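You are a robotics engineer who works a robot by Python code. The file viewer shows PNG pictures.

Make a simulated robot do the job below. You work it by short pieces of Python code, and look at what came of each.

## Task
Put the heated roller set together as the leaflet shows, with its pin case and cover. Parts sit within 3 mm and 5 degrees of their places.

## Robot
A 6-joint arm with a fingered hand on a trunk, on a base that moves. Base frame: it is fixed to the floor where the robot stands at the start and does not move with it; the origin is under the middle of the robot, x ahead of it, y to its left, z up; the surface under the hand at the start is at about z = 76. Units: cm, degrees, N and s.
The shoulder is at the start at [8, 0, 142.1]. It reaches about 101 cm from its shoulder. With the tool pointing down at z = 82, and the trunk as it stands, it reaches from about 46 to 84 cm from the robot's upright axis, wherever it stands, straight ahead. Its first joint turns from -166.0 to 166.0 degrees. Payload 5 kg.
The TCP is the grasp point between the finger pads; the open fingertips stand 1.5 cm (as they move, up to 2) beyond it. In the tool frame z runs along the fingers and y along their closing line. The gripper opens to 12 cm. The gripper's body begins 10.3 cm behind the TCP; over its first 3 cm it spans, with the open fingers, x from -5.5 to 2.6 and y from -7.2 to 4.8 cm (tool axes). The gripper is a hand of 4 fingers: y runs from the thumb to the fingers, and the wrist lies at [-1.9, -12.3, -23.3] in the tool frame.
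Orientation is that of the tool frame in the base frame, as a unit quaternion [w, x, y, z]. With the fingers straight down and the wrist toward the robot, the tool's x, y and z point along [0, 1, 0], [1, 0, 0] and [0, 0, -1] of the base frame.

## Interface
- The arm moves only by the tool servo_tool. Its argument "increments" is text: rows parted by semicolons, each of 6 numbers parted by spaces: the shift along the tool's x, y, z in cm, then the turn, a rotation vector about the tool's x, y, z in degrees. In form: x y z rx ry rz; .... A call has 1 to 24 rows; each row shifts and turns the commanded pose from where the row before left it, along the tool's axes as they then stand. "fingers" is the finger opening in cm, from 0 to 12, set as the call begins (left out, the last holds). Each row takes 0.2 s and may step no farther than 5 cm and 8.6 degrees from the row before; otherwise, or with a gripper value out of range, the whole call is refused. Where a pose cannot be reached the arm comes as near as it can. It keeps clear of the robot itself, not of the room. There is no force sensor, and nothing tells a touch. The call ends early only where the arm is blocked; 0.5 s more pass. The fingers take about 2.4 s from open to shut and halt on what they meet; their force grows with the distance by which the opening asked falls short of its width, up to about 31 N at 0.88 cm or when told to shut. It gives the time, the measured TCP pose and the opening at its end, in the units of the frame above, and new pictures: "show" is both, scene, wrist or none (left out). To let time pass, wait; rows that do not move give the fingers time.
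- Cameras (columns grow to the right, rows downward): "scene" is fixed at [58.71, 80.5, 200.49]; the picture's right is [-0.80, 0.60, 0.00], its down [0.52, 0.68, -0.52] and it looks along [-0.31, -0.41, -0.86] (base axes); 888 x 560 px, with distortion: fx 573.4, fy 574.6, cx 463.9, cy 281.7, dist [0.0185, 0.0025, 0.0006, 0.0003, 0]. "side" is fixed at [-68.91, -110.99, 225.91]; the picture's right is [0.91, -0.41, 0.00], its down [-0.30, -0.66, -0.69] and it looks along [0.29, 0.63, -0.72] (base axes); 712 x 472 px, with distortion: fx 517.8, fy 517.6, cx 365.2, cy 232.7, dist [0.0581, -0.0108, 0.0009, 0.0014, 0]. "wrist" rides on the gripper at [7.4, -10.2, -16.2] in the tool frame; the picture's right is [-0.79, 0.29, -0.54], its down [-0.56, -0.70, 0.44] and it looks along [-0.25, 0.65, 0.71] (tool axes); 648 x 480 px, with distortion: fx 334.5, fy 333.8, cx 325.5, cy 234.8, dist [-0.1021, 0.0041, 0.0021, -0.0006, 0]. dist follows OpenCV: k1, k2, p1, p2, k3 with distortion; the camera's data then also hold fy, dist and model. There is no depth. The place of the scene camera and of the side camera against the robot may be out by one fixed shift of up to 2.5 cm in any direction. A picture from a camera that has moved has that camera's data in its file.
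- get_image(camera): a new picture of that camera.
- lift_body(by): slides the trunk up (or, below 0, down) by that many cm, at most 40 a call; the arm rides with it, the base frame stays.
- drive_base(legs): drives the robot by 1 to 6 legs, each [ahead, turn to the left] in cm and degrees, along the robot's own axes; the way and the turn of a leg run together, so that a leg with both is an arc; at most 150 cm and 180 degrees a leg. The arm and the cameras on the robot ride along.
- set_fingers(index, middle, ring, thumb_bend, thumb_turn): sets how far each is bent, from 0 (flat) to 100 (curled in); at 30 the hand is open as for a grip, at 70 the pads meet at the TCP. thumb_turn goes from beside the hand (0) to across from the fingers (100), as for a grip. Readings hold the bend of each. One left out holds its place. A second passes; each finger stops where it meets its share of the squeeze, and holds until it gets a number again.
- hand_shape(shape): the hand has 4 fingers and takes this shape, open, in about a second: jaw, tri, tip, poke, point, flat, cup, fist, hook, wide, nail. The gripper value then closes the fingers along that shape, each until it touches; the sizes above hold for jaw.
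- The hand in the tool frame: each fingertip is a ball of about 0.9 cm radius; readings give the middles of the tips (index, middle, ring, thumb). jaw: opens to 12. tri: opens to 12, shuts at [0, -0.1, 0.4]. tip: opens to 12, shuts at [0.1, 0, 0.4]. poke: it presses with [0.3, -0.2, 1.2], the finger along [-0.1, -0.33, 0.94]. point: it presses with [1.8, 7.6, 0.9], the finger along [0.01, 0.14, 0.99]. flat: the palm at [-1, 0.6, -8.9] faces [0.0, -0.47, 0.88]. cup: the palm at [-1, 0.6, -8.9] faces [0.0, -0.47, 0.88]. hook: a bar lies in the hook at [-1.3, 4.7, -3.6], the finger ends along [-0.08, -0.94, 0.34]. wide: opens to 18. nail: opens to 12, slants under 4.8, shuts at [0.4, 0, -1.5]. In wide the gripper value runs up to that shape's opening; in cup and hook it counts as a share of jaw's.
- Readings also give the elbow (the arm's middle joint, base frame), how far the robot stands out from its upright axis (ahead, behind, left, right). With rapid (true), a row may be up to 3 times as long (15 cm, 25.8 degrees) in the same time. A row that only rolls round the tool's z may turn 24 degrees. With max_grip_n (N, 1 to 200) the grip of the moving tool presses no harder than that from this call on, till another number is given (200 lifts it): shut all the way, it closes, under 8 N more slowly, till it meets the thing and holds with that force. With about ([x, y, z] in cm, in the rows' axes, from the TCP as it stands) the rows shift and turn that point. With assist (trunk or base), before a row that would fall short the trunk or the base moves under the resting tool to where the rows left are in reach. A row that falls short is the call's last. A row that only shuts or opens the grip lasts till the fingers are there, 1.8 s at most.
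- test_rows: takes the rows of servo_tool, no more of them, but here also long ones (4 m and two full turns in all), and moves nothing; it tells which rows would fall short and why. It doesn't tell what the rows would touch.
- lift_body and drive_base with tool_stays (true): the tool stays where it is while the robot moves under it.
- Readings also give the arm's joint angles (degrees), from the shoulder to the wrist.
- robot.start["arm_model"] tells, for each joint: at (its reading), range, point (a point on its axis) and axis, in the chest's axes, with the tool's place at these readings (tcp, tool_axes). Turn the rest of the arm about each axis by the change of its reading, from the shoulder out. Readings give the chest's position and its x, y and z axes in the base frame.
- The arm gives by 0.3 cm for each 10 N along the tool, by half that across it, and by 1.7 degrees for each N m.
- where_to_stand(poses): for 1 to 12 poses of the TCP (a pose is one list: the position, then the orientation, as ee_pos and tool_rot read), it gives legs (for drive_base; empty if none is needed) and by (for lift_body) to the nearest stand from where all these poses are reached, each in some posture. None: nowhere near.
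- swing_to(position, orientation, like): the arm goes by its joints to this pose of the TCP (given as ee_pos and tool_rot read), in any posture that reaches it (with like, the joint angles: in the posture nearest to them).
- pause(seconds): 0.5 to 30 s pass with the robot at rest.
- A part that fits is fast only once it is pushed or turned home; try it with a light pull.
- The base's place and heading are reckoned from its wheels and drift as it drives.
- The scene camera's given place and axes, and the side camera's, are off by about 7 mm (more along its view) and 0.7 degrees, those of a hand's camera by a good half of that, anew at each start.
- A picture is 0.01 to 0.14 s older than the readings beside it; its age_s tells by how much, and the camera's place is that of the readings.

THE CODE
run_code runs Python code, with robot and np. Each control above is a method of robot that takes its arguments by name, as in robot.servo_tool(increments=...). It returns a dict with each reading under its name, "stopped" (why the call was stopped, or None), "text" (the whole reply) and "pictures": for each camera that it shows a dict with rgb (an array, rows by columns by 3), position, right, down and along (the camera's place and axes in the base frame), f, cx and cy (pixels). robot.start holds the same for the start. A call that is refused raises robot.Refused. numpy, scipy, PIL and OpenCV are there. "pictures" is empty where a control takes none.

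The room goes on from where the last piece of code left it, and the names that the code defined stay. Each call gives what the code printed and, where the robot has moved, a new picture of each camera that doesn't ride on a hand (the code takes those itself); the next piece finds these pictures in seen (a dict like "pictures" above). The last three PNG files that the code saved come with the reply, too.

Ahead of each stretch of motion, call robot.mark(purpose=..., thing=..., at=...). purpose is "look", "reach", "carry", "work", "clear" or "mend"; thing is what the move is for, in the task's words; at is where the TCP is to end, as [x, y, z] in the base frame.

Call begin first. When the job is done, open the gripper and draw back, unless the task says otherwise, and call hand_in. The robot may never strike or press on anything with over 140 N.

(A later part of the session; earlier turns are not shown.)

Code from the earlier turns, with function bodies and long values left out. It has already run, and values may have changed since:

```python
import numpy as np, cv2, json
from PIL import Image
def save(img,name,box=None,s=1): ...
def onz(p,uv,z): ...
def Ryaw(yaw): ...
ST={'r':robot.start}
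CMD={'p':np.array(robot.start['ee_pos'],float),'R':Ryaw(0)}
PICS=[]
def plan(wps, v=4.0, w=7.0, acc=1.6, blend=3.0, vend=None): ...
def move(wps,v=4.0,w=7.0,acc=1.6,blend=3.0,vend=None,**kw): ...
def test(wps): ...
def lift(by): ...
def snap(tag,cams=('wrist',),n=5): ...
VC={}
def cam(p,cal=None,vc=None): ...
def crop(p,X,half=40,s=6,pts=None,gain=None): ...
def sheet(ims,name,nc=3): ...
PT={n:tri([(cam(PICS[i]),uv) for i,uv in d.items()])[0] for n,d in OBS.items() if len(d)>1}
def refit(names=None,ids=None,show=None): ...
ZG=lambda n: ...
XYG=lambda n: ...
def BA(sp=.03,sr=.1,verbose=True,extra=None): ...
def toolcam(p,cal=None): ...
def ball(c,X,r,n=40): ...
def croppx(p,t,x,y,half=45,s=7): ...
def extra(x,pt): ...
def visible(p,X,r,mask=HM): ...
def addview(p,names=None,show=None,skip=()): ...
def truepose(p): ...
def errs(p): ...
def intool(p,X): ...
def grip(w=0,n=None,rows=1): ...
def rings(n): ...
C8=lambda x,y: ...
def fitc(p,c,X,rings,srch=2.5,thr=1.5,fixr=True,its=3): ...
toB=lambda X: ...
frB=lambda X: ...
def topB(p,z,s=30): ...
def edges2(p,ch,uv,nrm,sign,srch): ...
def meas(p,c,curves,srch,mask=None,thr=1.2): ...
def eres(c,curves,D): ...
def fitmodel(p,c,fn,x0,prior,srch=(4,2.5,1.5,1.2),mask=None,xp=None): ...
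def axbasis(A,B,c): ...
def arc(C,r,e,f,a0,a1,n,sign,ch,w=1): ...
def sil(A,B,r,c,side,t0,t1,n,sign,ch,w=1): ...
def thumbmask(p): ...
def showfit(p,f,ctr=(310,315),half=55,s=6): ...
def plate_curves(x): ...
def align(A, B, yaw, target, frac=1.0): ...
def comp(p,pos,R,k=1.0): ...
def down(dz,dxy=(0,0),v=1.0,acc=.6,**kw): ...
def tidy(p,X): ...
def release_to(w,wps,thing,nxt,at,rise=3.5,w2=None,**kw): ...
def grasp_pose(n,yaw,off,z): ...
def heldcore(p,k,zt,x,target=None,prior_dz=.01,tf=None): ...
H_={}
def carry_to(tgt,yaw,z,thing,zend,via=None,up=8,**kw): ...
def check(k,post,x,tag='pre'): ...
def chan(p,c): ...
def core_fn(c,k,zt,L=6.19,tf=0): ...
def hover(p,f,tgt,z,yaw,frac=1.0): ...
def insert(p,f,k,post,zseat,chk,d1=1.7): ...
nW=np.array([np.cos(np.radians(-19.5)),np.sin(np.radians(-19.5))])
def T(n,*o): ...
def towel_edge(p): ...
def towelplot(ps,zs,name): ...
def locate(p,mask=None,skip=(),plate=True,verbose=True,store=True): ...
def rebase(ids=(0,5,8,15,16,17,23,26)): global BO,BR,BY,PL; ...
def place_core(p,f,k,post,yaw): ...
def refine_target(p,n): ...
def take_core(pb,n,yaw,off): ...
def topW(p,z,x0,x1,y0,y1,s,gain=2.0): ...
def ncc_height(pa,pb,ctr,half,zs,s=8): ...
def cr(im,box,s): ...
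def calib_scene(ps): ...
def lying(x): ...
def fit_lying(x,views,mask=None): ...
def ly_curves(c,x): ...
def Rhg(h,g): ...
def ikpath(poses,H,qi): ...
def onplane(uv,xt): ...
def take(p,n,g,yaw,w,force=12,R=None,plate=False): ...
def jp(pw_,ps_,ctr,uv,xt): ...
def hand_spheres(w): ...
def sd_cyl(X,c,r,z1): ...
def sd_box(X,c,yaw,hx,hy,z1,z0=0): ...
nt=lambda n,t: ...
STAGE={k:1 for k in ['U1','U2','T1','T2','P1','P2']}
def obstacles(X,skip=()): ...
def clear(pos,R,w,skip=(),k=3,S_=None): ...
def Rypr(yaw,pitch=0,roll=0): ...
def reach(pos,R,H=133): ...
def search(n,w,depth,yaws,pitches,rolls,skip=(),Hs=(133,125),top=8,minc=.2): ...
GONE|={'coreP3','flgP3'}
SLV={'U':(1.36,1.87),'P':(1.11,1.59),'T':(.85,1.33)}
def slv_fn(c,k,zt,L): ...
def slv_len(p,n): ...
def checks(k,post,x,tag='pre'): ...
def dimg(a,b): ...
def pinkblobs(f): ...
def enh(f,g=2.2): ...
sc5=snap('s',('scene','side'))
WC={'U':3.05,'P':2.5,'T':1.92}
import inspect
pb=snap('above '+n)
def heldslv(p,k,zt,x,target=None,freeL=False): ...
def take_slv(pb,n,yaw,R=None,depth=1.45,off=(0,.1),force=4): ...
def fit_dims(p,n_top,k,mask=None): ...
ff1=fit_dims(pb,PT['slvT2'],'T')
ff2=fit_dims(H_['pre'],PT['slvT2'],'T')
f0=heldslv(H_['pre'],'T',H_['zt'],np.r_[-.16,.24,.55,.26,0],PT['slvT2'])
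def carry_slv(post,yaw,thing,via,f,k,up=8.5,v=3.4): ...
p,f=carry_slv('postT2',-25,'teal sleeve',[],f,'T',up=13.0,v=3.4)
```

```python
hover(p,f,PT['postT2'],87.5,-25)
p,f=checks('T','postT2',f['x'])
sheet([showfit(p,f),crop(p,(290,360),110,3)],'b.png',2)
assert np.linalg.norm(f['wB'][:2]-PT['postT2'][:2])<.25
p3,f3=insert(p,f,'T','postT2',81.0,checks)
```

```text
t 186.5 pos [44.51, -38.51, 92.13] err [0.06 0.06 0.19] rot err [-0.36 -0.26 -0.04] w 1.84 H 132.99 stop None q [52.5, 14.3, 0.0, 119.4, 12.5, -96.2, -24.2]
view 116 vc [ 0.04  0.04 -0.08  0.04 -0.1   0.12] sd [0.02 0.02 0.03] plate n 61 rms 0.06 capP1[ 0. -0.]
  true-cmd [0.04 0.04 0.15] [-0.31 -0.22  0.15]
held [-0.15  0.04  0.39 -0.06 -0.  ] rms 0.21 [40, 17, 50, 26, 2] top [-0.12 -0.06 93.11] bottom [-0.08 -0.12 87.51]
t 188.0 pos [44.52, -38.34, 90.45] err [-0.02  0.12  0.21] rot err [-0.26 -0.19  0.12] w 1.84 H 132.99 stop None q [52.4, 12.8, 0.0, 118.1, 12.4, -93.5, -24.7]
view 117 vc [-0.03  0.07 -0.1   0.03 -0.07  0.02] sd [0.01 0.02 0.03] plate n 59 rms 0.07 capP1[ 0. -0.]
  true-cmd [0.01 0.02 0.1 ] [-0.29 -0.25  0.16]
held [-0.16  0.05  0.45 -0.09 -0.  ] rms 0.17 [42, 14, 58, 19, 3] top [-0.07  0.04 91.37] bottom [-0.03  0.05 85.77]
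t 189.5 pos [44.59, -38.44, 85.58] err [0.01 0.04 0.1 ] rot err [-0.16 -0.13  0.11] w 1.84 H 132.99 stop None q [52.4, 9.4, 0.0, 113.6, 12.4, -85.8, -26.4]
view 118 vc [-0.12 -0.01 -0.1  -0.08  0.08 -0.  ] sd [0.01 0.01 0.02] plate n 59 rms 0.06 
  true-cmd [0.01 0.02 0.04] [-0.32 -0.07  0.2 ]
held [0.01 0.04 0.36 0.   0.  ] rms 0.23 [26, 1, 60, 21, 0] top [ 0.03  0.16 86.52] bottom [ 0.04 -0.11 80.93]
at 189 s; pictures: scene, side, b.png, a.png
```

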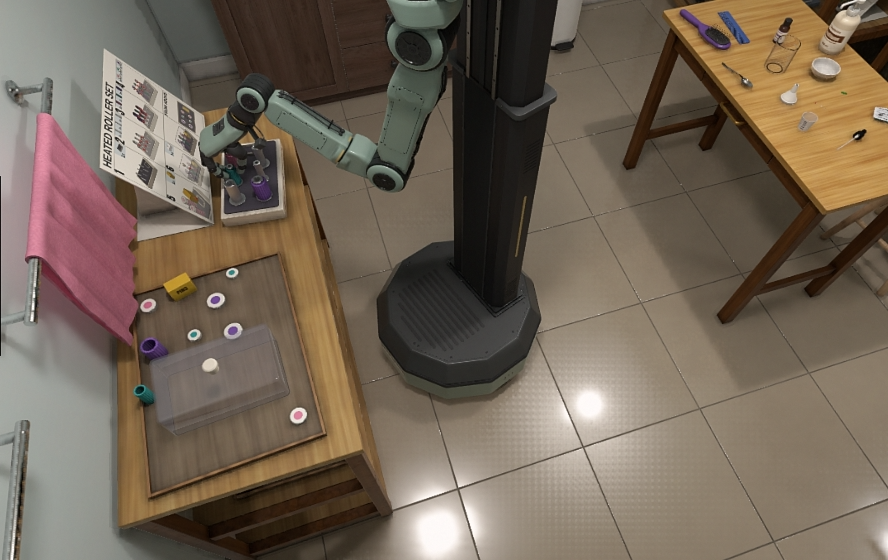

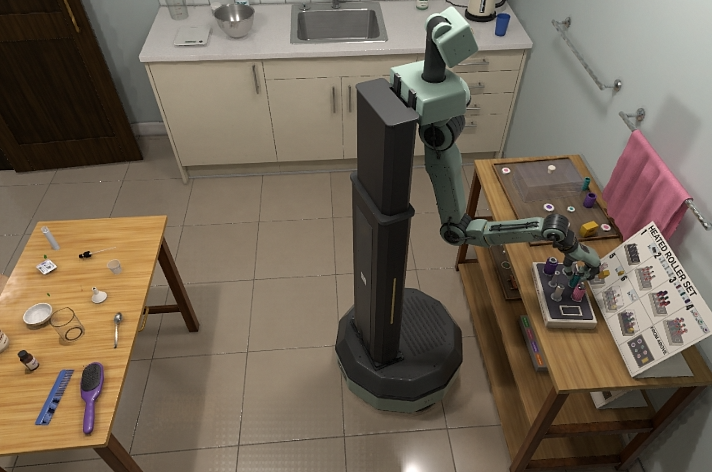

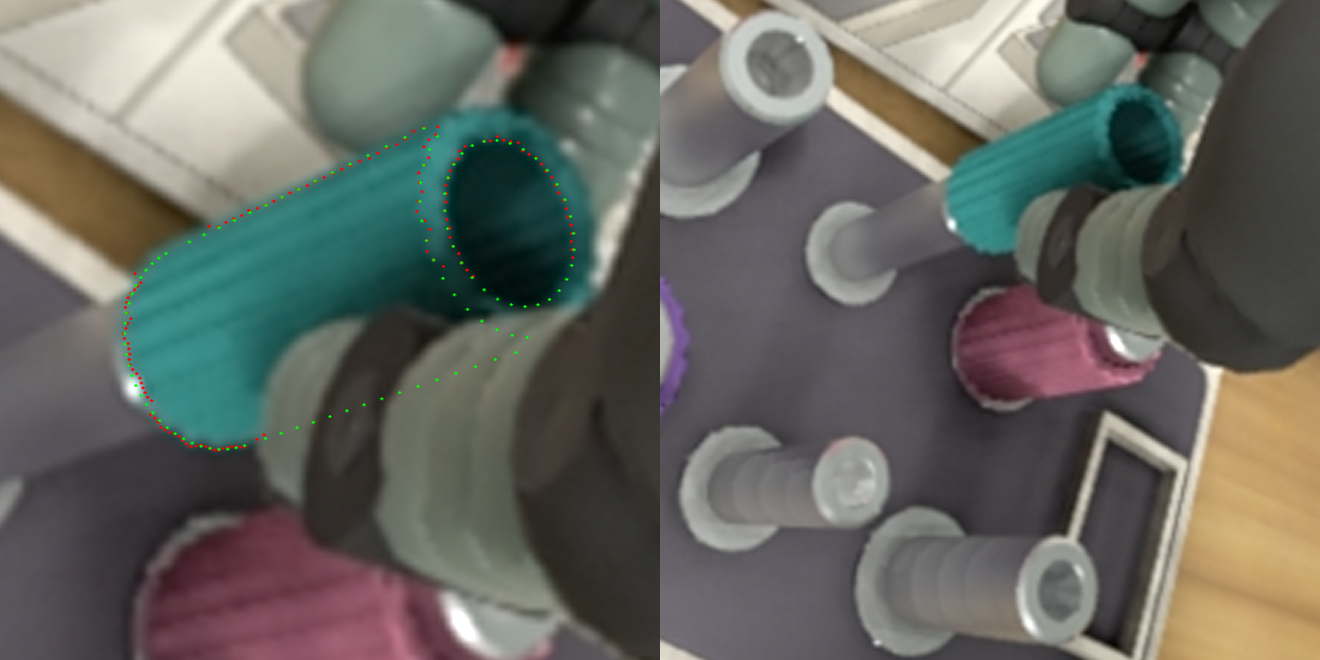

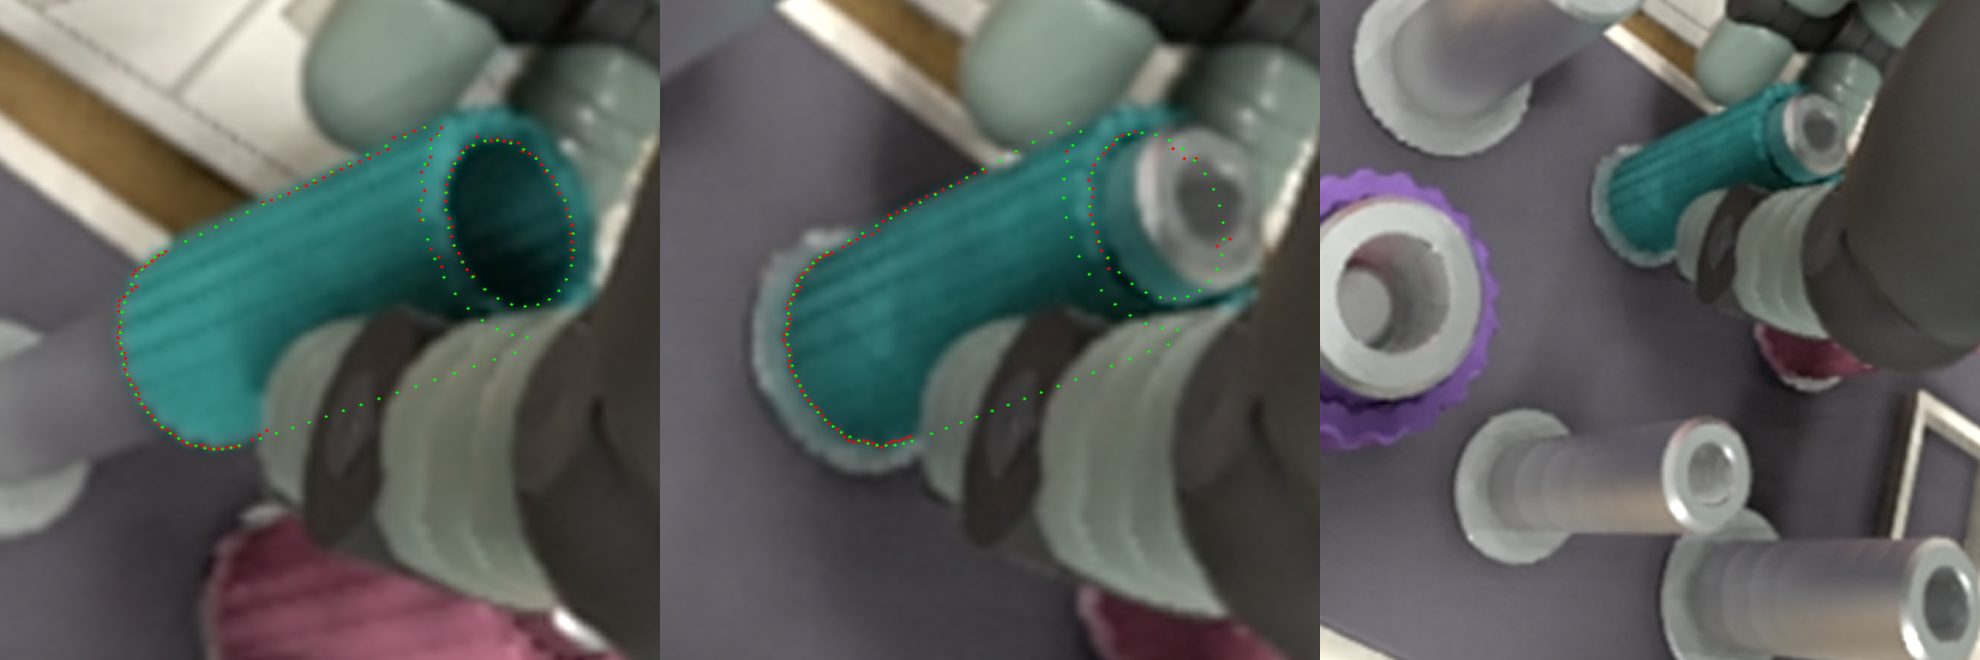

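```python
STAGE['T2']=2
print(PT['slvU2'],PT['slvT1'])
search('slvU2',4.7,1.45,range(-20,61,10),(0,5,10,15),(0,-10,-15,-20,-25,-30),top=14)
def placeopts(post,pi,ro,w,depth=1.45,ztop=86.5,yaws=range(-80,21,10),H=133):
    S_=hand_spheres(w)
    for yaw in yaws:
        Rp=Rypr(yaw,pi,ro);gp=np.r_[PT[post][:2],ztop-depth]-Rp@np.r_[0,.1,.45]
        print('  ',yaw,clear(gp,Rp,w,[post],2,S_),reach(gp,Rp,H),reach(gp+[0,0,8.5],Rp,H))
placeopts('postU2',0,-30,4.2)
```

```text
[81.06 -5.67 82.4 ] [86.58  3.21 82.4 ]
   (10, 0, -30, [(0.66, 'towel'), (0.98, 'cover')]) ['el67 w-58', 'el77 w-69']
   (20, 0, -25, [(0.55, 'towel'), (0.56, 'cover')]) ['el69 w-58', 'el79 w-69']
   (20, 15, -30, [(0.91, 'towel'), (1.18, 'cover')]) ['el54 w-65', 'el65 w-77']
   (20, 10, -30, [(0.74, 'cover'), (0.89, 'towel')]) ['el61 w-63', 'el71 w-74']
   (10, 5, -30, [(0.58, 'towel'), (1.31, 'cover')]) ['el62 w-62', 'el72 w-73']
   (20, 5, -25, [(0.43, 'towel'), (0.98, 'cover')]) ['el65 w-61', 'el75 w-73']
   (20, 5, -30, [(0.47, 'cover'), (0.93, 'towel')]) ['el66 w-59', 'el76 w-71']
   (10, 0, -25, [(0.24, 'towel'), (1.45, 'cover')]) ['el67 w-59', 'el77 w-70']
   (10, 10, -30, [(0.51, 'towel'), (1.77, 'cover')]) ['el55 w-65', 'el66 w-76']
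   (30, 5, -20, [(0.27, 'towel'), (0.38, 'cover')]) ['el64 w-63', 'el74 w-75']
   (30, 10, -20, [(0.41, 'towel'), (0.74, 'cover')]) ['el60 w-66', 'el69 w-78']
   (20, 10, -25, [(0.41, 'towel'), (1.2, 'cover')]) ['el60 w-64', 'el70 w-76']
   (30, 10, -25, [(0.39, 'cover'), (0.82, 'towel')]) ['el63 w-64', 'el72 w-75']
   (30, 15, -25, [(0.51, 'cover'), (0.93, 'towel')]) ['el57 w-66', 'el67 w-78']
   -80 [(0.76, 'postT2'), (2.85, 'postU1')] el92 w-107 el100 w-114
   -70 [(1.13, 'postT2'), (2.32, 'postU1')] el98 w-101 el106 w-110
   -60 [(1.59, 'postT2'), (1.83, 'postU1')] el103 w-96 el111 w-105
   -50 [(1.42, 'postU1'), (2.1, 'postT2')] el108 w-90 el116 w-101
   -40 [(0.91, 'postU1'), (2.63, 'postT2')] el112 w-85 el120 w-97
   -30 [(0.42, 'postU1'), (3.16, 'postT2')] el116 w-80 el124 w-94
   -20 [(0.11, 'postU1'), (3.68, 'postT2')] el118 w-77 el126 w-91
   -10 [(-0.04, 'postU1'), (3.61, 'postT2')] el120 w-75 el128 w-90
   0 [(0.04, 'postU1'), (3.08, 'postT2')] el120 w-75 el128 w-90
   10 [(0.35, 'postU1'), (2.54, 'postT2')] el119 w-77 el128 w-92
   20 [(0.88, 'postU1'), (2.01, 'postT2')] el118 w-81 el126 w-94
at 189 s; pictures: none, as the robot has not moved
```

```python
search('slvU2',4.5,1.45,range(10,26,3),(0,3,6,9,12),(-22,-25,-28,-31),top=10)
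def pathclear(wps,w,skip=(),held=None,v=4,blend=3,S_=None):
    ps=plan(wps,v=min(v,1.5),blend=blend);S_=hand_spheres(w) if S_ is None else S_
    if held is not None: S_=np.vstack([S_,held])
    best={}
    for i,(pos,R) in enumerate(ps):
        for d,nm in clear(pos,R,w,skip,4,S_):
            if nm not in best or d<best[nm][0]: best[nm]=(d,round(i/len(ps),2))
    print(sorted((v,k) for k,v in best.items())[:5])
n='slvU2';R=Rypr(16,6,-28);g=PT[n]-[0,0,1.45]-R@np.r_[0,.1,.45]
nW3=np.r_[nW,0]
wps=[(g+[0,0,11]-8*nW3,R),(g+[0,0,4.3]-0.8*nW3,R)]
pathclear([(CMD['p']+[0,0,7],CMD['R'])]+wps+[(g+[0,0,2.5],R),(g,R)],4.5,[n,'postT2'],blend=3)
test([(CMD['p']+[0,0,7],CMD['R'])]+wps+[(g,R)])
```

```text
(16, 0, -28, [(0.68, 'cover'), (0.77, 'towel')]) ['el69 w-57', 'el79 w-69']
   (13, 0, -28, [(0.64, 'towel'), (0.96, 'cover')]) ['el68 w-57', 'el78 w-69']
   (13, 0, -31, [(0.66, 'cover'), (0.81, 'towel')]) ['el68 w-57', 'el78 w-68']
   (13, 3, -31, [(0.74, 'towel'), (0.8, 'cover')]) ['el65 w-59', 'el75 w-70']
   (10, 0, -31, [(0.64, 'towel'), (0.86, 'cover')]) ['el66 w-57', 'el77 w-69']
   (19, 3, -28, [(0.68, 'cover'), (0.74, 'towel')]) ['el67 w-59', 'el77 w-70']
   (16, 3, -28, [(0.67, 'towel'), (0.87, 'cover')]) ['el66 w-59', 'el76 w-71']
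   (19, 0, -25, [(0.53, 'towel'), (0.62, 'cover')]) ['el69 w-58', 'el79 w-70']
   (16, 6, -31, [(0.73, 'cover'), (0.85, 'towel')]) ['el63 w-61', 'el74 w-72']
   (19, 12, -31, [(0.91, 'cover'), (0.92, 'towel')]) ['el58 w-64', 'el68 w-75']
[((0.61, 0.96), 'towel'), ((0.96, 0.98), 'cover'), ((1.25, 0.0), 'postT1'), ((2.55, 0.98), 'slvT1'), ((3.0, 0.0), 'postP2')]
every row is in reach
fingertips at the last pose, as now bent (base frame): [[82.4, -4.5, 80.2], [83.1, -6.3, 81.2], [80.9, -5.3, 88.8], [79.1, -6.2, 81.1]]
at 189 s; pictures: scene, side
```

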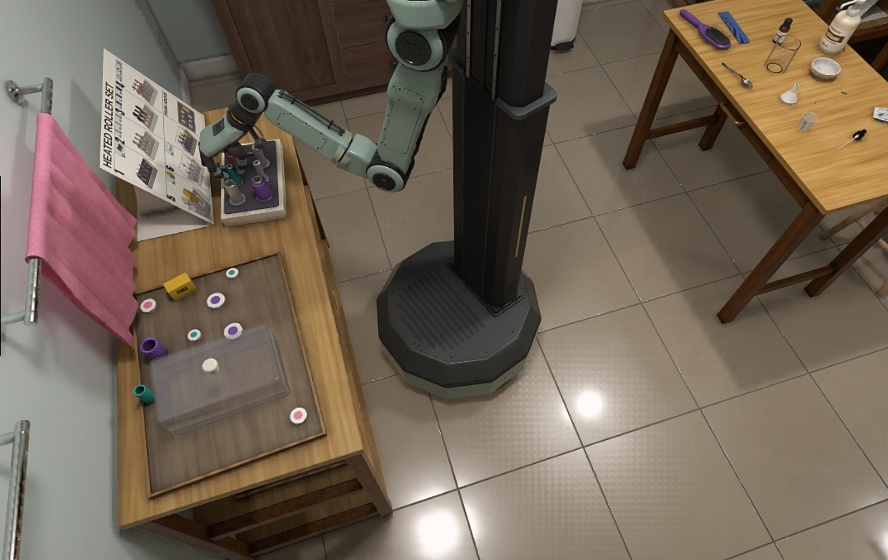

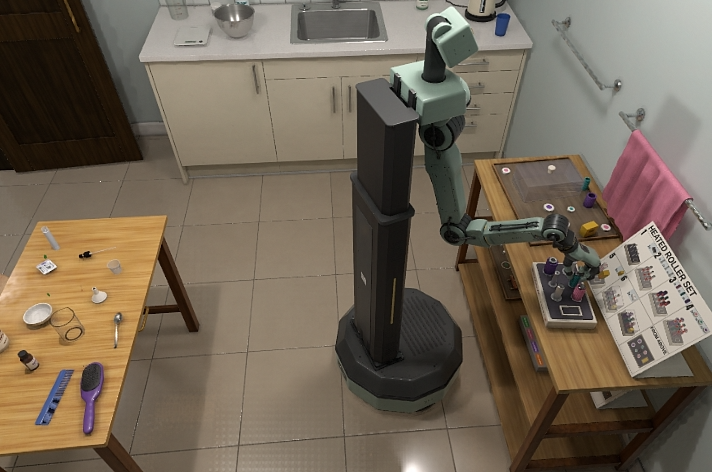

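```python
n='slvU2';R=Rypr(15,0,-28);g=PT[n]-[0,0,1.45]-R@np.r_[0,.1,.45]
wps=[(g+[0,0,11]-8*nW3,R),(g+[0,0,4.6]-1.2*nW3,R)]
q=release_to(3.3,wps,'teal sleeve','purple sleeve',g,rise=7,w2=4.5,v=4.5,blend=3.5)
pb=snap('above '+n);locate(pb,skip=[n],plate=False)
save(cv2.resize(pb['rgb'],None,fx=2,fy=2,interpolation=cv2.INTER_CUBIC),'b.png') if 0 else Image.fromarray(cv2.resize(pb['rgb'],None,fx=2,fy=2,interpolation=cv2.INTER_CUBIC)).save('b.png')
sheet([crop(q,(290,360),110,3),crop(pb,(290,340),110,3)],'a.png',2)
refine_target(pb,n)
```

```text
open 3.17 190.8
t 194.7 pos [79.8, -4.7, 85.83] err [ 0.02  0.39 -0.12] rot err [-0.37 -0.18 -0.07] w 4.25 H 132.99 stop None q [-1.1, 30.8, 0.0, 78.1, -14.3, -65.8, -22.8]
view 120 vc [ 0.08  0.11  0.08 -0.05 -0.05  0.13] sd [0.01 0.01 0.02] plate n 0 rms 0.00 capT2[-0.  0.] capP1[ 0.1 -0. ] slvT1[0. 0.]
  true-cmd [ 0.13  0.31 -0.08] [-0.37 -0.05 -0.03]
target shift [ 0.02 -0.    0.  ] rms 0.25 46
at 195 s; pictures: scene, side, b.png, a.png
```

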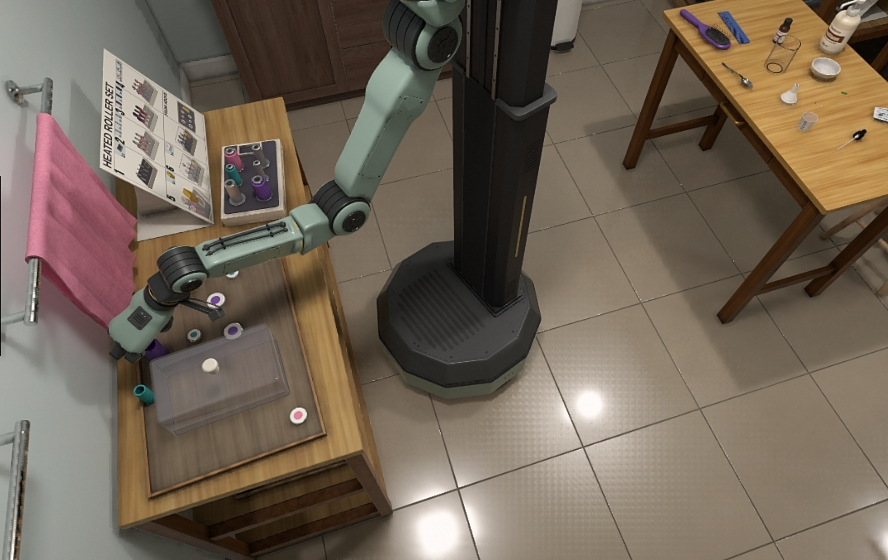

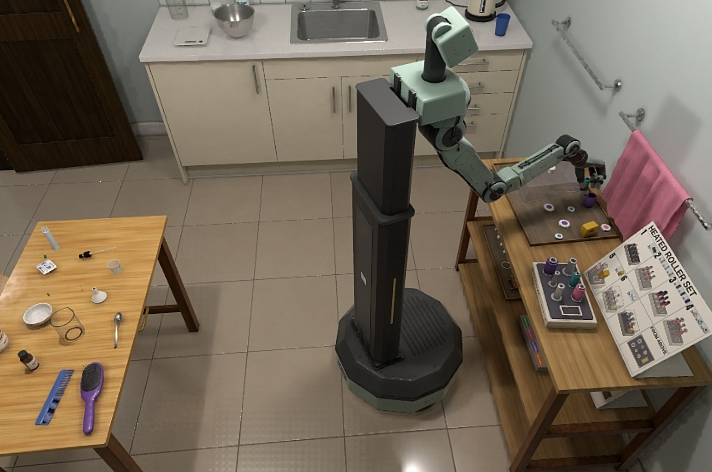

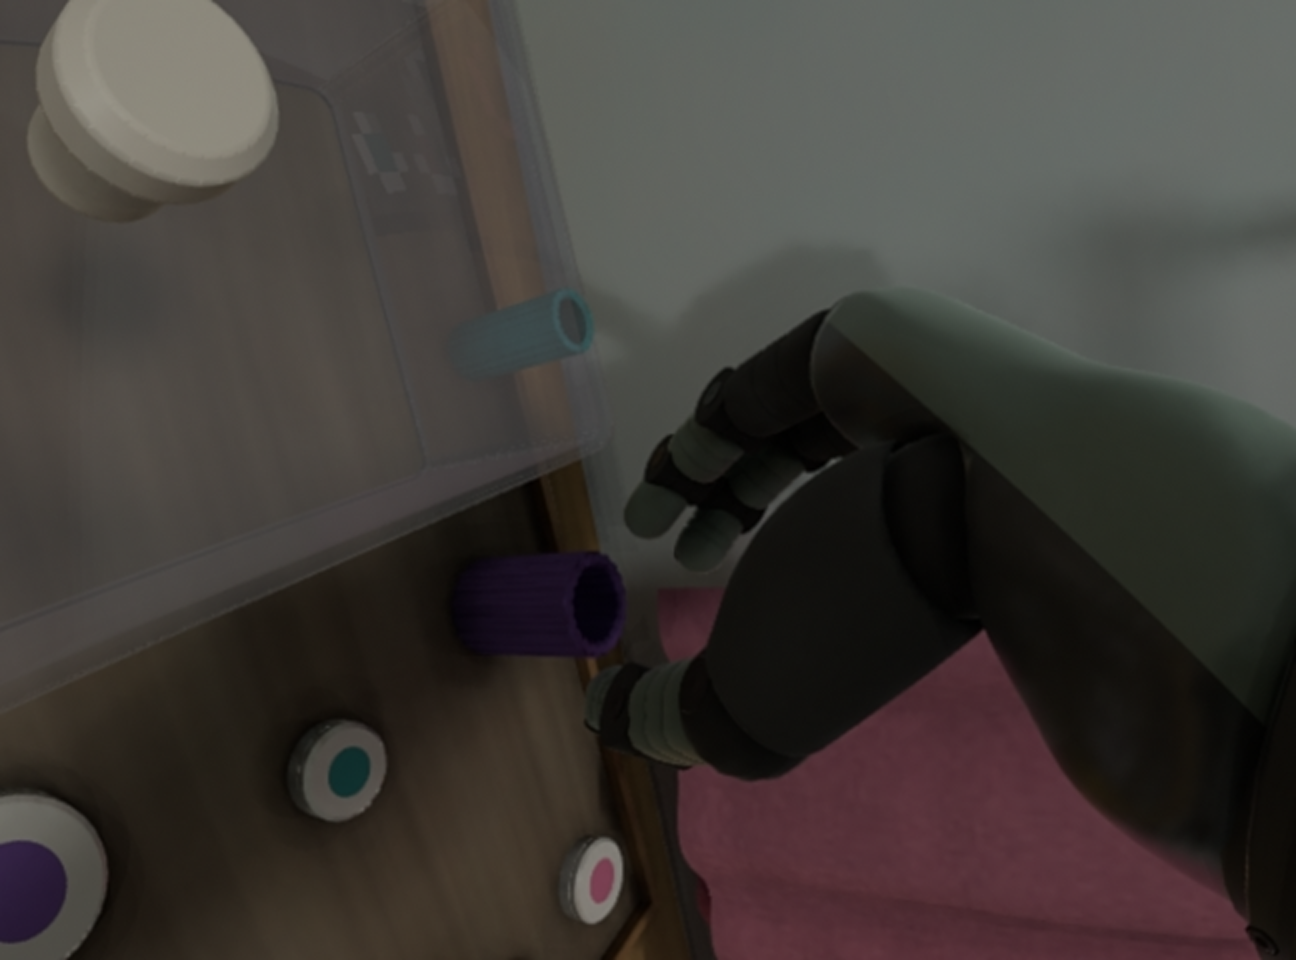

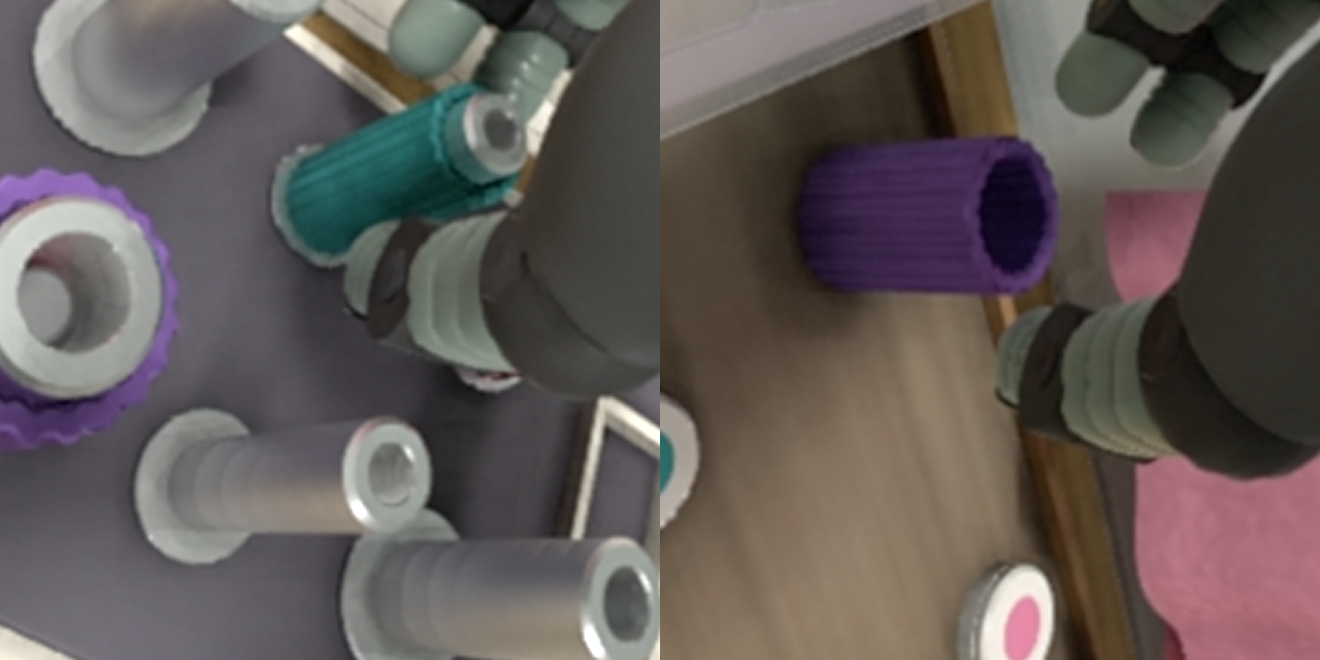

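```python
SL={'U':5.3,'P':5.3,'T':5.45}
def slv_ends(x,d,L):
    u=np.r_[x[2:4],1.];u=u/np.linalg.norm(u);G=np.r_[x[:2],.45];return G-d*u,G+(L-d)*u,u
def slv_fn2(c,k,d):
    rb,ro=SLV[k]
    def fn(x):
        A,B,_=slv_ends(x,d+x[4],SL[k]);u,e,f=axbasis(A,B,c)
        return [arc(A,rb,e,f,0,354,60,1,'max'),arc(A,ro-.06,e,f,-70,70,30,-1,'max',.4),arc(B,ro,e,f,-85,85,60,0,'rgb'),sil(A,B,ro,c,1,.1,.95,30,0,'rgb'),sil(A,B,ro,c,-1,.1,.95,30,0,'rgb')]
    return fn
def heldslv(p,k,zt,x,target=None,freeL=False):
    c=toolcam(p);d=H_['d']
    f=fitmodel(p,c,slv_fn2(c,k,d),x,np.array([1,1,.3,.3,.3 if freeL else .0003]),mask=thumbmask(p),xp=np.r_[x[:4],0])
    x=f['x'];A,B,u=slv_ends(x,d+x[4],5.6)
    f['A'],f['B']=A,B;a,Rr=truepose(p);f['wA'],f['wB']=a+Rr@A,a+Rr@B
    print('held',x,'rms %.2f'%f['rms'],f['n'],*(['top',f['wA']-np.r_[target[:2],0],'bottom',f['wB']-np.r_[target[:2],0]] if target is not None else []))
    return f
def take_slv(pb,n,R,depth=1.45,off=(0,.1),force=4,via=None):
    k=n[3];g=PT[n]-[0,0,depth]-R@np.r_[off,.45]
    pos,Rc=comp(pb,g,R)
    move(([(pos+[0,0,via],Rc)] if via else [])+[(pos,Rc)],v=1.4,acc=.8,blend=1)
    a=snap('at '+n);locate(a,skip=[n],plate=False);t=intool(a,PT[n]);b=intool(a,PT[n]-[0,0,1]);u=b-t
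    d=(.45-t[2])/u[2];G=t+d*u;print('grip point in tool',G,'depth',d)
    H_['pre']=a;H_['zt']=t[2];H_['t']=t;H_['d']=d
    f0=heldslv(a,k,0,np.r_[G[:2],u[:2]/u[2],0],PT[n]);H_['f0']=f0
    if np.abs(G[:2]).max()>.45: sheet([showfit(a,f0)],'b.png',1);raise Exception('off centre')
    grip(WC[k],force);GONE.add(n)
    h=H_['held']=snap('held '+n);VC[h['id']]=VC[a['id']]
    f=heldslv(h,k,0,f0['x'],PT[n])
    sheet([showfit(a,f0),showfit(h,f)],'b.png',2)
    return f
f=take_slv(pb,'slvU2',Rypr(15,0,-28),via=3.3)
```

```text
t 196.0 pos [80.9, -5.79, 81.35] err [ 0.1   0.02 -0.07] rot err [-0.03  0.11 -0.15] w 4.25 H 132.99 stop None q [0.2, 31.4, 0.0, 69.6, -13.8, -58.0, -21.8]
view 121 vc [-0.02  0.12 -0.07  0.05 -0.05  0.1 ] sd [0.01 0.01 0.01] plate n 0 rms 0.00 capT2[-0.  0.] capP1[ 0.  -0.1] slvT1[0.1 0. ]
  true-cmd [ 0.1   0.03 -0.01] [-0.06  0.02 -0.12]
grip point in tool [0.3  0.21 0.45] depth 1.5264670915273462
held [ 0.31  0.24  0.54 -0.   -0.  ] rms 0.31 [54, 10, 48, 28, 13] top [ 0.03  0.01 82.39] bottom [ 0.01  0.05 76.79]
t 197.1 pos [80.9, -5.77, 81.35] err [ 0.1   0.04 -0.07] rot err [-0.03  0.11 -0.15] w 3.42 H 132.99 stop None q [0.2, 31.4, 0.0, 69.7, -13.7, -58.0, -21.8]
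[[1.1, 2.53, 0.48], [-1.07, 2.58, 0.42], [-3.36, -0.84, -7.15], [0.0, -2.51, 0.35]]
held [ 0.28  0.14  0.57 -0.04  0.  ] rms 0.25 [38, 13, 58, 27, 11] top [-0.01 -0.05 82.41] bottom [-0.24  0.07 76.82]
at 197 s; pictures: scene, side, b.png
```

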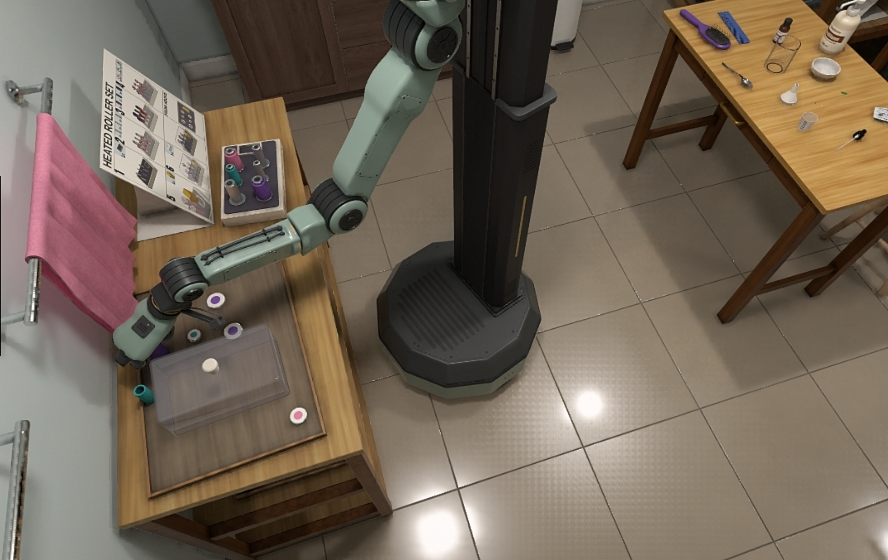

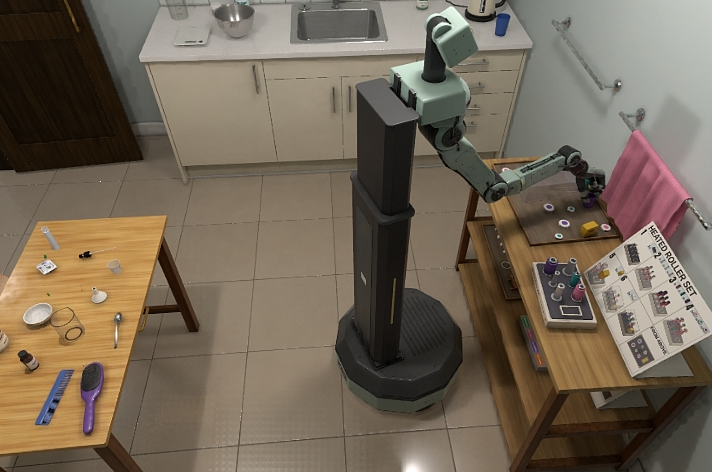

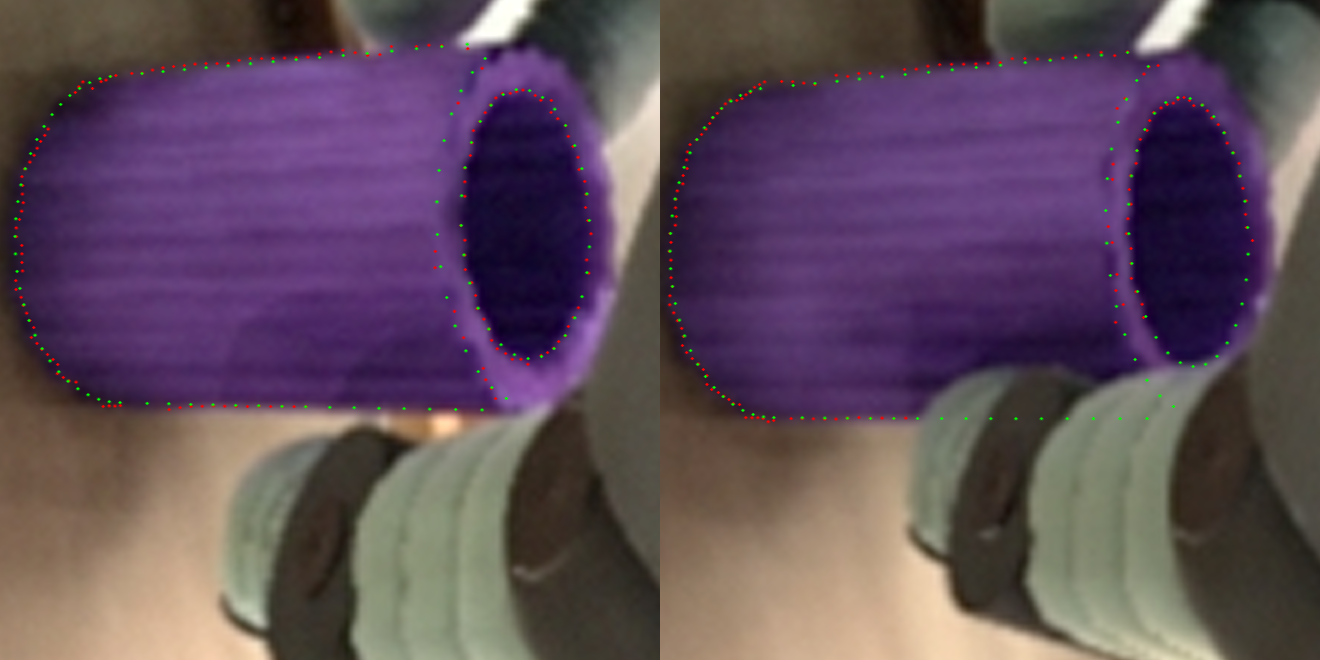

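```python
def held_spheres(f,r): return np.array([np.r_[f['A']+(f['B']-f['A'])*t,r] for t in (.25,.5,.7)])
yawp=-45
pos,Rp=align(f['A'],f['B'],yawp,np.r_[PT['postU2'][:2],88.4])
c0=CMD['p'].copy()
via=[(c0+[0,0,12]-6*nW3,CMD['R'])]
w=[(c0+[0,0,5],CMD['R'])]+via+[(pos+[0,0,.9],Rp),(pos,Rp)]
pathclear(w,3.4,['slvU2','postU2'],held_spheres(f,1.9),blend=3.5);test(w)
print(clear(pos-[0,0,7.4],Rp,4.3,['postU2']))
p,f=carry_slv('postU2',yawp,'purple sleeve',via,f,'U',up=5,v=3.2)
```

```text
[((0.23, 0.0), 'towel'), ((1.18, 0.0), 'cover'), ((3.78, 0.97), 'postT2'), ((4.07, 0.0), 'slvT1'), ((4.15, 0.97), 'postU1')]
every row is in reach
fingertips at the last pose, as now bent (base frame): [[49.4, -34.5, 92.2], [47.9, -35.8, 93.3], [46.5, -32.0, 100.9], [45.1, -31.5, 92.7]]
[(0.81, 'postU1'), (2.04, 'postT2'), (5.83, 'postT1')]
t 201.6 pos [46.98, -33.38, 93.16] err [0.06 0.02 0.17] rot err [-0.49 -0.01 -0.04] w 3.01 H 132.99 stop None q [25.7, 12.4, 0.0, 120.1, -34.5, -96.2, -5.7]
view 123 vc [ 0.03 -0.07  0.04  0.01 -0.06  0.03] sd [0.03 0.02 0.02] plate n 92 rms 0.07 
  true-cmd [0.05 0.   0.14] [-0.38 -0.04  0.1 ]
held [ 0.32  0.33  0.49 -0.01  0.  ] rms 0.25 [17, 7, 29, 12, 8] top [ 0.17 -0.23 94.12] bottom [ 0.13 -0.49 88.53]
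[[1.23, 2.38, 0.52], [-1.15, 2.5, 0.5], [-3.28, -0.79, -6.52], [0.0, -2.51, 0.35]]
at 202 s; pictures: scene, side, a.png
```

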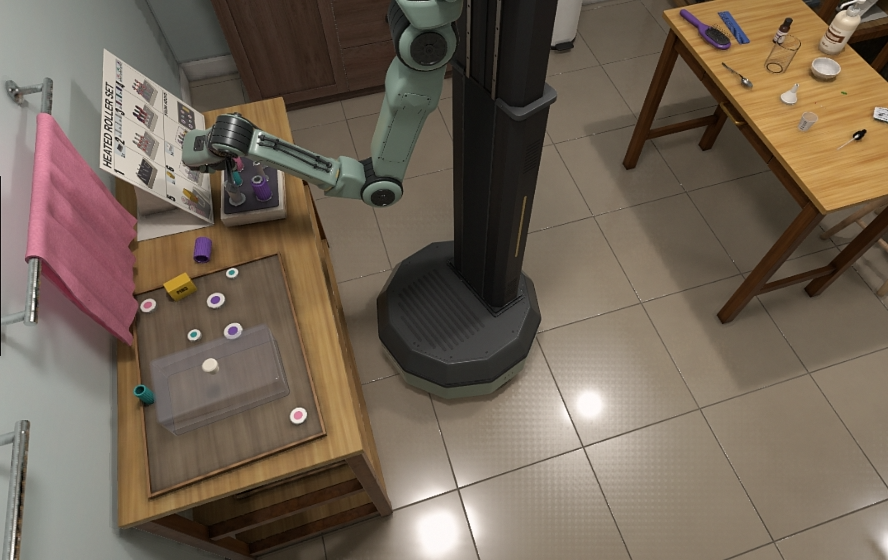

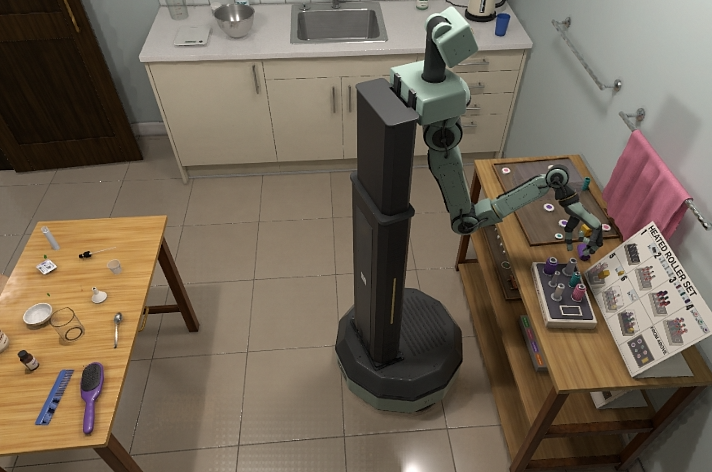

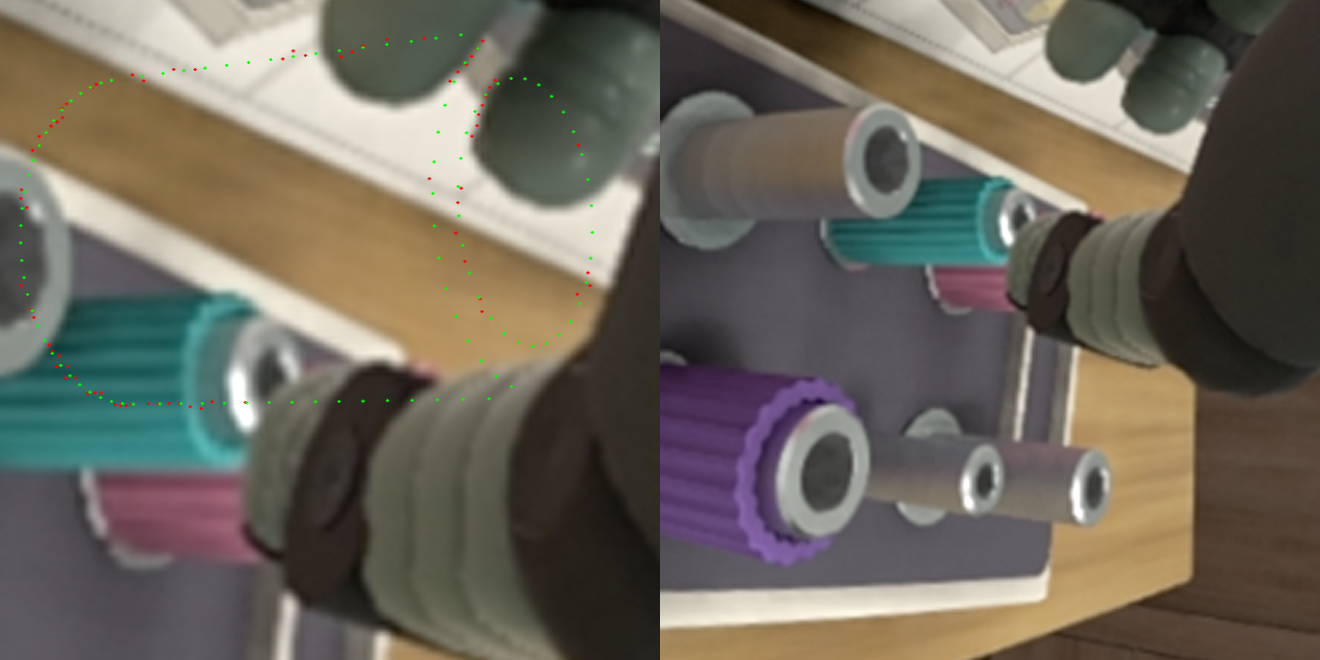

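```python
o=snap('after drop U2',('scene','side'),n=8);sc6,sd6=o['scene'],o['side']
for q_ in PICS[95:124]:
    if q_['cam']=='wrist': print(q_['id'],q_['tag'][:18].ljust(18),q_['gw'],q_['tips'][[0,1,3]].round(2).tolist())
sheet([crop(sc6,(202,255),55,6),crop(sd6,(585,250),55,6)],'a.png',2)
```

```text
95 hold               3.2 [[1.09, 2.45, 0.5], [-1.08, 2.53, 0.4], [-0.09, -2.53, 0.36]]
96 hold               3.2 [[1.09, 2.45, 0.5], [-1.08, 2.53, 0.4], [-0.09, -2.53, 0.36]]
97 hold               3.28 [[1.09, 2.45, 0.5], [-1.08, 2.53, 0.4], [-0.05, -2.66, 0.31]]
98 hold               3.29 [[1.09, 2.45, 0.5], [-1.08, 2.53, 0.4], [-0.05, -2.66, 0.31]]
99 pre slv postU1     3.29 [[1.09, 2.45, 0.5], [-1.08, 2.53, 0.4], [-0.01, -2.51, 0.3]]
100 pre slv postU1     3.29 [[1.09, 2.45, 0.5], [-1.08, 2.53, 0.4], [-0.01, -2.51, 0.3]]
101 in slv postU1      3.29 [[1.09, 2.45, 0.5], [-1.08, 2.53, 0.4], [-0.01, -2.51, 0.3]]
102 seat slv postU1    3.29 [[1.09, 2.45, 0.5], [-1.08, 2.53, 0.4], [-0.01, -2.51, 0.3]]
103 released purple sl 4.29 [[1.13, 3.13, 0.5], [-1.11, 3.01, 0.37], [-0.2, -3.15, 0.33]]
104 above slvP2        4.35 [[1.13, 3.13, 0.5], [-1.1, 3.05, 0.4], [0.06, -3.19, 0.33]]
105 at slvP2           4.35 [[1.13, 3.13, 0.5], [-1.1, 3.05, 0.4], [0.06, -3.19, 0.33]]
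106 held slvP2         2.7 [[1.15, 2.04, 0.5], [-1.14, 2.2, 0.35], [-0.03, -2.34, 0.25]]
107 pre slv postP2     2.7 [[1.15, 2.04, 0.5], [-1.11, 2.08, 0.41], [-0.03, -2.34, 0.25]]
108 pre slv postP2     2.7 [[1.15, 2.04, 0.5], [-1.11, 2.08, 0.41], [-0.03, -2.34, 0.25]]
109 in slv postP2      2.7 [[1.15, 2.04, 0.5], [-1.11, 2.08, 0.41], [-0.03, -2.34, 0.25]]
110 seat slv postP2    2.7 [[1.15, 2.04, 0.5], [-1.11, 2.08, 0.41], [-0.03, -2.34, 0.25]]
111 released pink slee 3.85 [[1.06, 2.77, 0.47], [-1.02, 2.81, 0.41], [0.02, -2.75, 0.31]]
112 above slvT2        3.87 [[1.06, 2.77, 0.47], [-1.02, 2.81, 0.41], [-0.01, -2.89, 0.24]]
113 at slvT2           3.87 [[1.06, 2.77, 0.47], [-1.02, 2.81, 0.41], [-0.01, -2.89, 0.24]]
114 held slvT2         2.18 [[1.07, 1.77, 0.5], [-1.07, 2.01, 0.31], [0.01, -1.9, 0.33]]
115 pre slv postT2     1.84 [[1.08, 1.73, 0.5], [-1.1, 1.87, 0.48], [0.01, -1.95, 0.28]]
116 pre slv postT2     1.84 [[1.08, 1.73, 0.5], [-1.1, 1.87, 0.48], [0.01, -1.95, 0.28]]
117 in slv postT2      1.84 [[1.08, 1.73, 0.5], [-1.1, 1.87, 0.48], [0.01, -1.95, 0.28]]
118 seat slv postT2    1.84 [[1.08, 1.73, 0.5], [-1.1, 1.87, 0.48], [0.01, -1.95, 0.28]]
119 released teal slee 3.17 [[1.16, 2.54, 0.5], [-1.07, 2.56, 0.4], [0.02, -2.77, 0.34]]
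120 above slvU2        4.25 [[1.05, 3.15, 0.47], [-1.08, 3.21, 0.48], [0.0, -3.3, 0.42]]
121 at slvU2           4.25 [[1.05, 3.15, 0.47], [-1.08, 3.21, 0.48], [0.0, -3.3, 0.42]]
122 held slvU2         3.42 [[1.1, 2.53, 0.48], [-1.07, 2.58, 0.42], [0.0, -2.51, 0.35]]
123 pre slv postU2     3.01 [[1.23, 2.38, 0.52], [-1.15, 2.5, 0.5], [0.0, -2.51, 0.35]]
at 202 s; pictures: a.png
```

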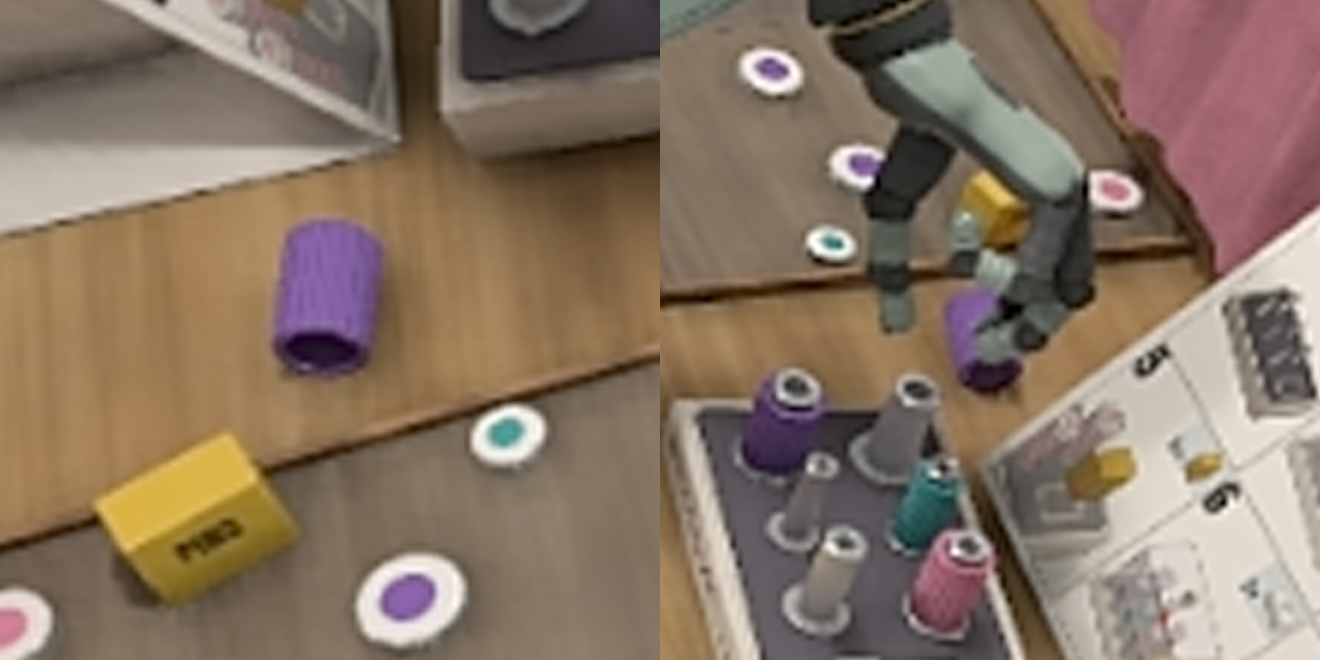

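```python
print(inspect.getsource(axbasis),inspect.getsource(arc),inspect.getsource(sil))
ZT=76.15
def lying_fn(c,k,z0):
    rb,ro=SLV[k]
    def fn(x):
        a=np.array([np.cos(x[2]),np.sin(x[2]),0]);C=np.r_[x[:2],z0+ro+x[3]];A,B=C+a*2.72,C-a*2.72
        if np.linalg.norm(A-c['position'])>np.linalg.norm(B-c['position']): A,B=B,A
        u,e,f=axbasis(A,B,c)
        return [arc(A,rb,e,f,0,354,60,1,'max'),arc(B,ro,e,f,-85,85,60,0,'rgb'),arc(A,ro,e,f,95,265,40,0,'rgb'),sil(A,B,ro,c,1,.1,.95,30,0,'rgb'),sil(A,B,ro,c,-1,.1,.95,30,0,'rgb')]
    return fn
c=cam(sc6);e1=onz(c,np.array([200.7,258.3]),ZT+1.85)[0];e2=onz(c,np.array([202.8,241.5]),ZT+1.85)[0];print(e1,e2,np.linalg.norm(e1-e2))
x0=np.r_[(e1+e2)[:2]/2,np.arctan2(*(e1-e2)[[1,0]]),0]
fl=fitmodel(sc6,c,lying_fn(c,'U',ZT),x0,np.array([2,2,1,.001]),srch=(2.5,1.5,1.2,1));print(fl['x'],np.degrees(fl['x'][2]),fl['rms'],fl['n'])
for nm in ('capU1','capU2','capT1','capT2','capP1','capP2','slvT1','knob'):
    ff=fitc(sc6,c,PT[nm],rings(nm),srch=1.5,its=3);print(nm,ff['X']-PT[nm] if ff else None)
sheet([showfit(sc6,fl,(202,250),27,12),cr(dimg(sc5['f32'],sc6['f32']),(110,200,330,420),648/220)[:648,:648]],'a.png',2)
```

```text
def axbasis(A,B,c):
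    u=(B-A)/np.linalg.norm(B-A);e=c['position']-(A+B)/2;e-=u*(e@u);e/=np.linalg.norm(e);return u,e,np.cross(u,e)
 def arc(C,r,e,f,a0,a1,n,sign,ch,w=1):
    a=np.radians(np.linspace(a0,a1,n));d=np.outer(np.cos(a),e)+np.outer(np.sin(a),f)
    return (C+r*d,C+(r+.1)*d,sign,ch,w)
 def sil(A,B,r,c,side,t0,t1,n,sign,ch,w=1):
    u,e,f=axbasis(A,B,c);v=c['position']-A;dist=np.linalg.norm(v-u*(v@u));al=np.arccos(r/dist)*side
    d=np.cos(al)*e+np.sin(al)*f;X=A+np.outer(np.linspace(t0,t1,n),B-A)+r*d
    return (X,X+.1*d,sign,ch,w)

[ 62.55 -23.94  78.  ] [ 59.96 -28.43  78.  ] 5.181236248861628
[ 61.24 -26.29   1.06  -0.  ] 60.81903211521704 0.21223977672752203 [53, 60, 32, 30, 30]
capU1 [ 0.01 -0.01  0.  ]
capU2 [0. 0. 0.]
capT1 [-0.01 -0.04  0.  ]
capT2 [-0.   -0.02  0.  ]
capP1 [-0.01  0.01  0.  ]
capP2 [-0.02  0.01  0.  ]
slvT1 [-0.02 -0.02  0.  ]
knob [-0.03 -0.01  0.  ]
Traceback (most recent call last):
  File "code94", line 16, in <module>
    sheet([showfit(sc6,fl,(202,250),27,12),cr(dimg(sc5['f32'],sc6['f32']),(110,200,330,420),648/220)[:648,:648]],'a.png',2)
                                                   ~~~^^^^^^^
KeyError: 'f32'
at 202 s; pictures: none, as the robot has not moved
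```

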